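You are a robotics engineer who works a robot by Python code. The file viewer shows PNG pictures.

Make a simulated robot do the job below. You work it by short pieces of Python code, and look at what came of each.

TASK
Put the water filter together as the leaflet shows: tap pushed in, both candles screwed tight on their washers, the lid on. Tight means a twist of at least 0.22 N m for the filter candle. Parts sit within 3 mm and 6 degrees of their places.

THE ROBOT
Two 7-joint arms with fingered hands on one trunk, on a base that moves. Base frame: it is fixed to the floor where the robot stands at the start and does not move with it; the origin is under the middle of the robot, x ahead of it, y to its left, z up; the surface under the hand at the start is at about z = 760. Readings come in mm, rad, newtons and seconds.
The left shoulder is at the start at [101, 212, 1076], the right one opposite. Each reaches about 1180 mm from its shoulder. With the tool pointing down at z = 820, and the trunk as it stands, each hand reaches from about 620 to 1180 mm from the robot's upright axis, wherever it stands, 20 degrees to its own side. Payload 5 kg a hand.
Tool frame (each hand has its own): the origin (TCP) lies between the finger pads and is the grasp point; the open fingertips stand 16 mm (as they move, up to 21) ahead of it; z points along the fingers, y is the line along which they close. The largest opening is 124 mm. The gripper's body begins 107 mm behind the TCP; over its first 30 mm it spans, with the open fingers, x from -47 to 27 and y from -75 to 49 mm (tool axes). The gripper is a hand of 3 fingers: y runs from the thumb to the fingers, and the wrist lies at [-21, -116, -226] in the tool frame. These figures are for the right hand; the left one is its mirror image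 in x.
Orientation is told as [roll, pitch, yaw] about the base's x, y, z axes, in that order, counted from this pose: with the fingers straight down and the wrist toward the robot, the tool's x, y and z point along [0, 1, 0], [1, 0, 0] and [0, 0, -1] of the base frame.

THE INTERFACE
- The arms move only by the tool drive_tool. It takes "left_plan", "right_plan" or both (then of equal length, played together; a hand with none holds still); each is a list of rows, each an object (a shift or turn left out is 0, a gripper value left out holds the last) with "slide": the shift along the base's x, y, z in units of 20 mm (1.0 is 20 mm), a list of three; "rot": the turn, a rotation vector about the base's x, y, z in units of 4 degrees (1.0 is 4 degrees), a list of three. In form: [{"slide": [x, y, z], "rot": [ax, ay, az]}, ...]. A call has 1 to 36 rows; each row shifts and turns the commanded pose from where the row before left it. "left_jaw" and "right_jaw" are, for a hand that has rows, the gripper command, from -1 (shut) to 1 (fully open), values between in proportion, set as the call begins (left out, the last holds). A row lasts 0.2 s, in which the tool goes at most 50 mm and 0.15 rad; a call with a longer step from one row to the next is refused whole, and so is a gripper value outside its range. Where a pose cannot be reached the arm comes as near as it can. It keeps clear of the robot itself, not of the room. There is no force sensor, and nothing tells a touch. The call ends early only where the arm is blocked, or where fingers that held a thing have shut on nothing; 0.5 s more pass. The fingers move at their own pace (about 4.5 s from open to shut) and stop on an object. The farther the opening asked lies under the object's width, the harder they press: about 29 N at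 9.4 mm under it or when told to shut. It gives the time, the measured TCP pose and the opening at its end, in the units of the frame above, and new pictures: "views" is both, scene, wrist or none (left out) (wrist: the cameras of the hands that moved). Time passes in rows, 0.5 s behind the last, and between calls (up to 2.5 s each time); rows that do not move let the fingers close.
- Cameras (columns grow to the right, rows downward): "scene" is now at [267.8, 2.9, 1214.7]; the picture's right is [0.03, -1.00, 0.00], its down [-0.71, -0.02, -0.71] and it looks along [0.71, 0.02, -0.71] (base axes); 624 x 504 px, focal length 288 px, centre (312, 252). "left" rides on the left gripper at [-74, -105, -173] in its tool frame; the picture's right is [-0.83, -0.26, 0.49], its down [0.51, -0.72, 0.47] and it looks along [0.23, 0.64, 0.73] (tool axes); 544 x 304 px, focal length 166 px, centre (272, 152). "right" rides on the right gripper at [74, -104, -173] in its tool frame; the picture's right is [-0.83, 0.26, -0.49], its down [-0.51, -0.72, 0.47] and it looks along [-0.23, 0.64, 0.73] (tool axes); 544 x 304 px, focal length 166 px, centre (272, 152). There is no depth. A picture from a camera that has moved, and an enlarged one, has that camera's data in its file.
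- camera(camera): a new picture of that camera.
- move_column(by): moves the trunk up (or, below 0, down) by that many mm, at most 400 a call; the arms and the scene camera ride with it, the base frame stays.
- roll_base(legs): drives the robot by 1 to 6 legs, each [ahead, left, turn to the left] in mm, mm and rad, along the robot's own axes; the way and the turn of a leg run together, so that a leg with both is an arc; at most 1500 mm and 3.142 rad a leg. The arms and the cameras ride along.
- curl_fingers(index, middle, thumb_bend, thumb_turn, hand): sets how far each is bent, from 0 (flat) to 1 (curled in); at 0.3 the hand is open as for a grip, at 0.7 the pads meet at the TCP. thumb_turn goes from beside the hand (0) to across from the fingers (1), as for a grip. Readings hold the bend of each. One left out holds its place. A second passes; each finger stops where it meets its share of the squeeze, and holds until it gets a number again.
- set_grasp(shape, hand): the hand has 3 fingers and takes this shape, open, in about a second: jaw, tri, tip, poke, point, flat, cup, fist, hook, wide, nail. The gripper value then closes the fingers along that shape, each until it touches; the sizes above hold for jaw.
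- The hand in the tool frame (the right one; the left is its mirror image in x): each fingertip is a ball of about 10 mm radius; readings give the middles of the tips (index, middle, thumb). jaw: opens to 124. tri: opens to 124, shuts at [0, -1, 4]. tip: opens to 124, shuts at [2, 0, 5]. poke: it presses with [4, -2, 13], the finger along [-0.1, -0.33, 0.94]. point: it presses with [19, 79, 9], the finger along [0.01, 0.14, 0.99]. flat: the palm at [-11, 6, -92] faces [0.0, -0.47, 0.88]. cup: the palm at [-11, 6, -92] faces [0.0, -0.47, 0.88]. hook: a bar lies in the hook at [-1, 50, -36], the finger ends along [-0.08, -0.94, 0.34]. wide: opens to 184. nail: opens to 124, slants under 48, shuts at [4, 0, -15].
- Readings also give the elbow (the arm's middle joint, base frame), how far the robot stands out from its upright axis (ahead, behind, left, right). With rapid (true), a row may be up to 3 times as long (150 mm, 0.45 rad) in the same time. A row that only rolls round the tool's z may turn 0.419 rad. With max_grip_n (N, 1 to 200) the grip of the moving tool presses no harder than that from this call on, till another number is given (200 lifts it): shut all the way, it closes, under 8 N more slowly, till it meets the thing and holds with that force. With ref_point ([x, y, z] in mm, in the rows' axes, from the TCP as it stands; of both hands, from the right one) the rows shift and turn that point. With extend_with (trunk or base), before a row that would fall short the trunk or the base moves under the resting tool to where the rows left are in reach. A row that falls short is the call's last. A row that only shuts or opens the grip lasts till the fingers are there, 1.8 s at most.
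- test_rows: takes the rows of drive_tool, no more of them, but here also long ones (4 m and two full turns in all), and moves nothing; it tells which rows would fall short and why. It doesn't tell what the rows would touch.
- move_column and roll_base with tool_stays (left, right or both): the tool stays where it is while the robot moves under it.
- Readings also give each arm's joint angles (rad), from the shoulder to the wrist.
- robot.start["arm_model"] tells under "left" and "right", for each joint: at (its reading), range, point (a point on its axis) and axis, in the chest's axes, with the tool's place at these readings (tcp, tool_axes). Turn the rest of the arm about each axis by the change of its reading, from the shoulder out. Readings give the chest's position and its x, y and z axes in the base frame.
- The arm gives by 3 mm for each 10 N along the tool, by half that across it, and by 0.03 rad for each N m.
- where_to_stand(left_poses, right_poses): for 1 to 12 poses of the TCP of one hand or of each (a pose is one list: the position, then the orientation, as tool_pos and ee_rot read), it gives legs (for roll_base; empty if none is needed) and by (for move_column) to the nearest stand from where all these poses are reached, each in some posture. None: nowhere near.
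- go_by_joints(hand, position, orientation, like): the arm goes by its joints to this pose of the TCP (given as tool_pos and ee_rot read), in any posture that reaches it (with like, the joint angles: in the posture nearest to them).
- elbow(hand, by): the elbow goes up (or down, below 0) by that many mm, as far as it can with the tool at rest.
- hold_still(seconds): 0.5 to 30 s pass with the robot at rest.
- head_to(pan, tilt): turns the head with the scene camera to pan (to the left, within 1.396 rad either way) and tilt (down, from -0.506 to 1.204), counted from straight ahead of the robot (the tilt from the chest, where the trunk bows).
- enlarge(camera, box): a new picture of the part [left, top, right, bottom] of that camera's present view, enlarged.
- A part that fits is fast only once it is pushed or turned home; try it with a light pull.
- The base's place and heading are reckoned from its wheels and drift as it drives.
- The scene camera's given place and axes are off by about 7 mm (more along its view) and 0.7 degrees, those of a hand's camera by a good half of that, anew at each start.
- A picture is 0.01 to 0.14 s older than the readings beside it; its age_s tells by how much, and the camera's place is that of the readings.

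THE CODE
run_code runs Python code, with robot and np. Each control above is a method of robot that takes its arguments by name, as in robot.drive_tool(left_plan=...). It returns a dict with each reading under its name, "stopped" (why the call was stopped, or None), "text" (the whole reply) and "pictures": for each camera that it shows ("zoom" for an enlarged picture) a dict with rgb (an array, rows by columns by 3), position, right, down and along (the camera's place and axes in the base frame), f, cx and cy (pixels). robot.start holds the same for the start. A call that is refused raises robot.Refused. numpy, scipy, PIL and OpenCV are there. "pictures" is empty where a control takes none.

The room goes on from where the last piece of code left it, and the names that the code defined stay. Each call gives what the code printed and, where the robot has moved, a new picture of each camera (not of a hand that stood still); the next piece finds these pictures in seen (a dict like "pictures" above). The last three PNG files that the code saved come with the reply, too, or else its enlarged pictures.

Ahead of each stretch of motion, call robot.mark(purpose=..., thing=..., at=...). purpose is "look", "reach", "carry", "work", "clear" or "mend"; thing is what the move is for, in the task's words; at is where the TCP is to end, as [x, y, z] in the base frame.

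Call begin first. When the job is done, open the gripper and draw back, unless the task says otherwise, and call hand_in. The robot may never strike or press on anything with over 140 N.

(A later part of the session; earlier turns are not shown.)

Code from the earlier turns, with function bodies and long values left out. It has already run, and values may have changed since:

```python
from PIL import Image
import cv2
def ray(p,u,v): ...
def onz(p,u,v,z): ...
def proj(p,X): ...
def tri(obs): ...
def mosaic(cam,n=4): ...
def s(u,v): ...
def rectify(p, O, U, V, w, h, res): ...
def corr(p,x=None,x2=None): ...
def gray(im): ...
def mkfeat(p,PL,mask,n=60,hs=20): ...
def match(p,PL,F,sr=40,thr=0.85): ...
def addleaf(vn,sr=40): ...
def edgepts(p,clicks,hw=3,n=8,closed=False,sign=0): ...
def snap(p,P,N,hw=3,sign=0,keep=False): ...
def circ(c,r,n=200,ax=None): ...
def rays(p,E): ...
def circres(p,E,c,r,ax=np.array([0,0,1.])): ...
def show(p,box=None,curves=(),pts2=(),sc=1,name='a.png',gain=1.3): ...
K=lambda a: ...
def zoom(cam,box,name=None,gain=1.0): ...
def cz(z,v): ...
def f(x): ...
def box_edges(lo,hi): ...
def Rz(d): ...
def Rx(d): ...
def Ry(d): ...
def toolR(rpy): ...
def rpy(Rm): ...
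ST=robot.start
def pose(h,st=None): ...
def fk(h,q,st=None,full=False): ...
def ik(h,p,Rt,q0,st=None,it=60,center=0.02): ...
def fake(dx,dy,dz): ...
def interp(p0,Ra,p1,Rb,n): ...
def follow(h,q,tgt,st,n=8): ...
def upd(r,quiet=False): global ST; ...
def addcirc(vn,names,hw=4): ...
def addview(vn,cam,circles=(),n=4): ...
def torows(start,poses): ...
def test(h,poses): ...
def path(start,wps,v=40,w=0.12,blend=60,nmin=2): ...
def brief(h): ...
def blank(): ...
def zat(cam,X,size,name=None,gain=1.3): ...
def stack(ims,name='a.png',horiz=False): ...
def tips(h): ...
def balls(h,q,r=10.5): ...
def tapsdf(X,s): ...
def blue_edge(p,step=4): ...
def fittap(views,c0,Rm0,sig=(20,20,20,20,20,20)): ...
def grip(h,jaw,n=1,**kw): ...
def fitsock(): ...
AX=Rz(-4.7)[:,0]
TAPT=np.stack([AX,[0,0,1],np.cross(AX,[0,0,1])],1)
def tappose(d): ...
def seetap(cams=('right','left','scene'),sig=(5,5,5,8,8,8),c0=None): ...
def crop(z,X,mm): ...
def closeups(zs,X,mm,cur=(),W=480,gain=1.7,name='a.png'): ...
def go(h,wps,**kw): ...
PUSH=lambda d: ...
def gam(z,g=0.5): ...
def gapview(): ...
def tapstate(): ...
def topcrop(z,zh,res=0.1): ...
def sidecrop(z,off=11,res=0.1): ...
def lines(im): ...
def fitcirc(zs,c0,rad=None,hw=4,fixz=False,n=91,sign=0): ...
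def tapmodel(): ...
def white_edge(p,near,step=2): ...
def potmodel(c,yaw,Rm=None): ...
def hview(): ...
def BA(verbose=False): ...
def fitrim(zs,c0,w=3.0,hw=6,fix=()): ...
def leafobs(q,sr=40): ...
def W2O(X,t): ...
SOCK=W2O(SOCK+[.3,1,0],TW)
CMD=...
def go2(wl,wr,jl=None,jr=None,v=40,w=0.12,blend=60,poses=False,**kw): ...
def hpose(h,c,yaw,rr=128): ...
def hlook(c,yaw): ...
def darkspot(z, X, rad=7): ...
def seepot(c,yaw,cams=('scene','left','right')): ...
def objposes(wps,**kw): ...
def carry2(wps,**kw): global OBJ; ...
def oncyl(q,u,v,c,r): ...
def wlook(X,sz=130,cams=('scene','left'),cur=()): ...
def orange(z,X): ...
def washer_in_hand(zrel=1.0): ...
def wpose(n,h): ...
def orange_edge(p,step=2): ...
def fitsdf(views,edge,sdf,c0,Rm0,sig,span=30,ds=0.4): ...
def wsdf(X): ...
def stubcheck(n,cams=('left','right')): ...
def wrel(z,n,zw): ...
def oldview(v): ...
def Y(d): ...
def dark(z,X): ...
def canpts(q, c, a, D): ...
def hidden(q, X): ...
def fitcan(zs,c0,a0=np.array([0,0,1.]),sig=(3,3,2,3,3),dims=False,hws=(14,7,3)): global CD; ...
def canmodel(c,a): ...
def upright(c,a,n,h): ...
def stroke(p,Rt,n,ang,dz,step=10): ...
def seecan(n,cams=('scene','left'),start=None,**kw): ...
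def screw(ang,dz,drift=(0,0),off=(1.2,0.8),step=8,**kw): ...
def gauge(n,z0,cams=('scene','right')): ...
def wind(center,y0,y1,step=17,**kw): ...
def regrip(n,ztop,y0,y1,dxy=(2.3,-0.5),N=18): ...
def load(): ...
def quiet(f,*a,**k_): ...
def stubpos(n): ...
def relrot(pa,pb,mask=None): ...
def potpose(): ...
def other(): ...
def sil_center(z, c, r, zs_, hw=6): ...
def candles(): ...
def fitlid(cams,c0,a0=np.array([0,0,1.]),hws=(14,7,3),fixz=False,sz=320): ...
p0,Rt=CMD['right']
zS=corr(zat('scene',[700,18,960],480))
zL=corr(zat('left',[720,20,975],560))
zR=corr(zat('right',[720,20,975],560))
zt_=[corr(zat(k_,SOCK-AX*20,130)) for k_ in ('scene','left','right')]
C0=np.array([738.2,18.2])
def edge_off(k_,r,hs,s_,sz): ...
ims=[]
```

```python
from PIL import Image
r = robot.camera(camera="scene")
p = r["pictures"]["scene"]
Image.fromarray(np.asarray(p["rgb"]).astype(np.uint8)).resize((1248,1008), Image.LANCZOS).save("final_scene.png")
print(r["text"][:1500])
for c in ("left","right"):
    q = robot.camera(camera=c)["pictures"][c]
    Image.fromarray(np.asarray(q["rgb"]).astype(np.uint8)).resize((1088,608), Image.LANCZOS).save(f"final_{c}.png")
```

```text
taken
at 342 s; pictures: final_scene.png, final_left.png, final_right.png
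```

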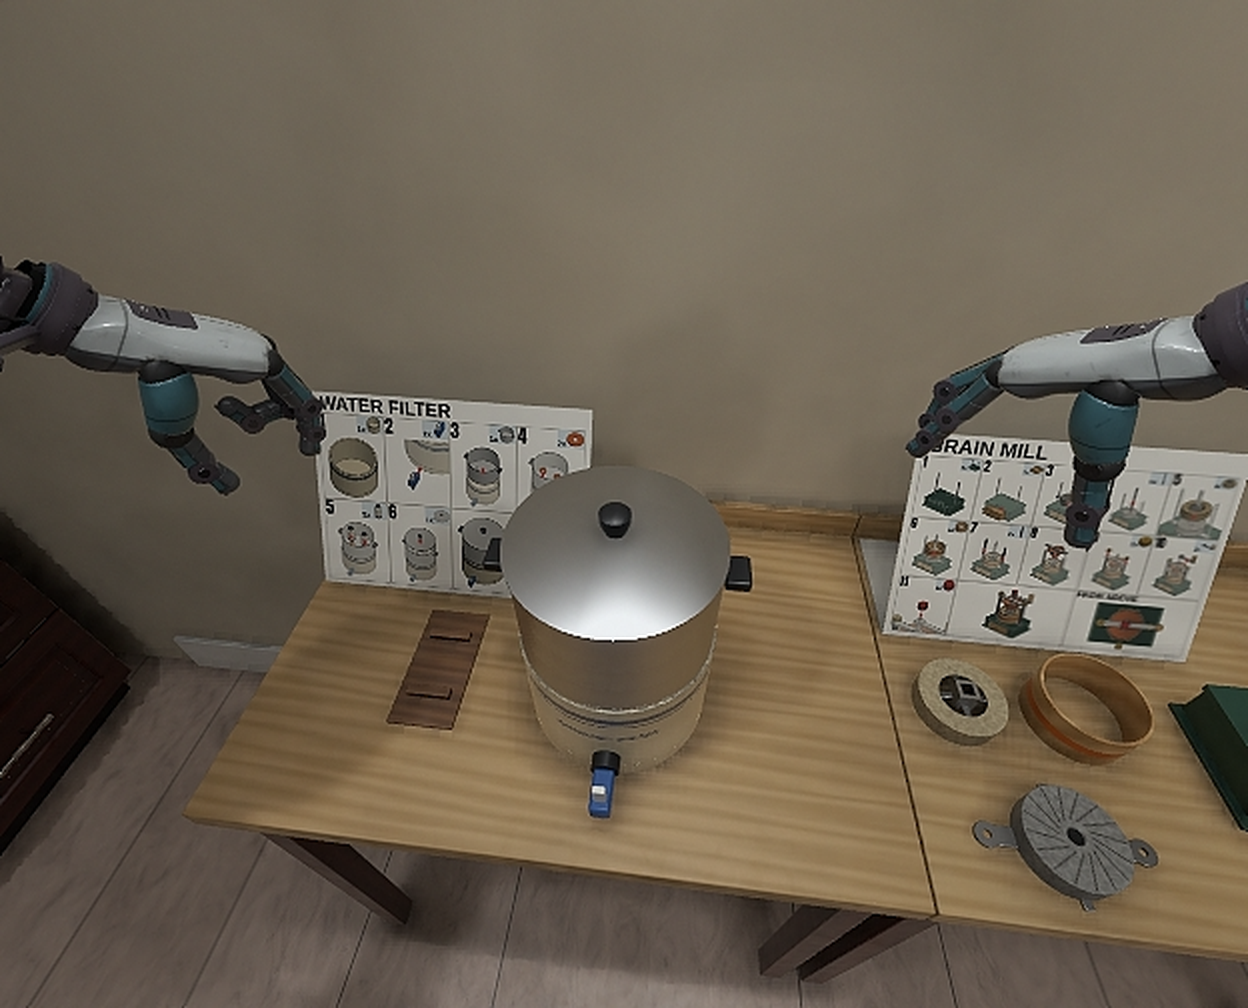

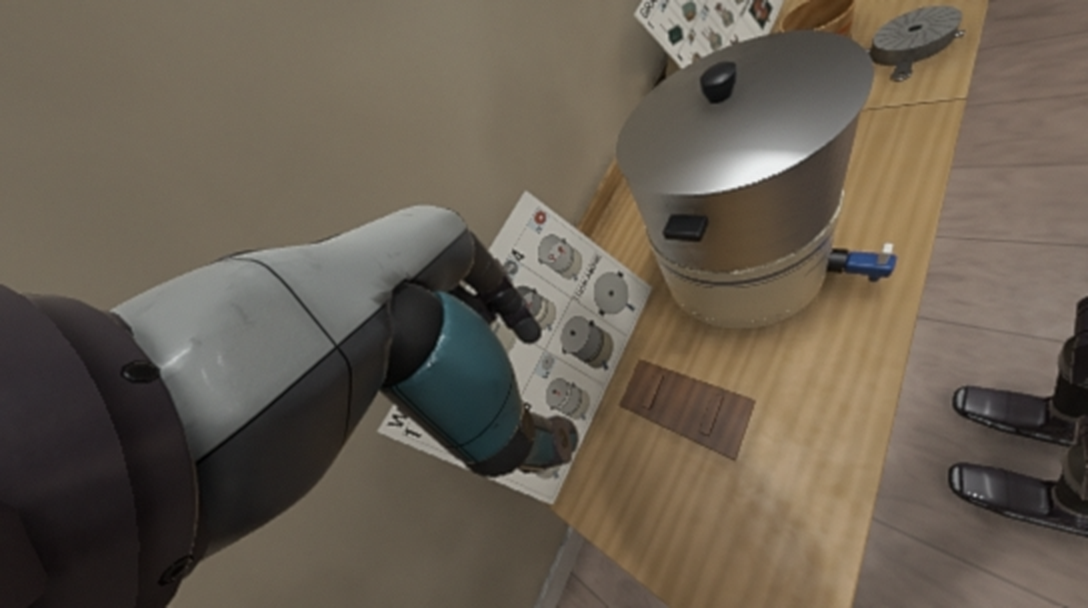

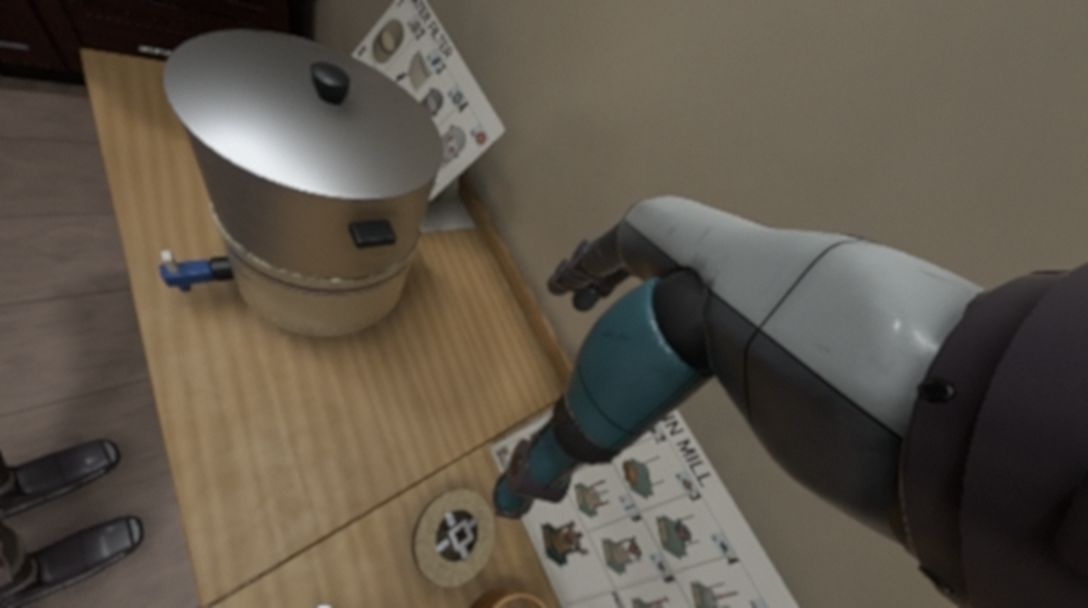

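Request:
hand_in()

```text
Handed in.
```

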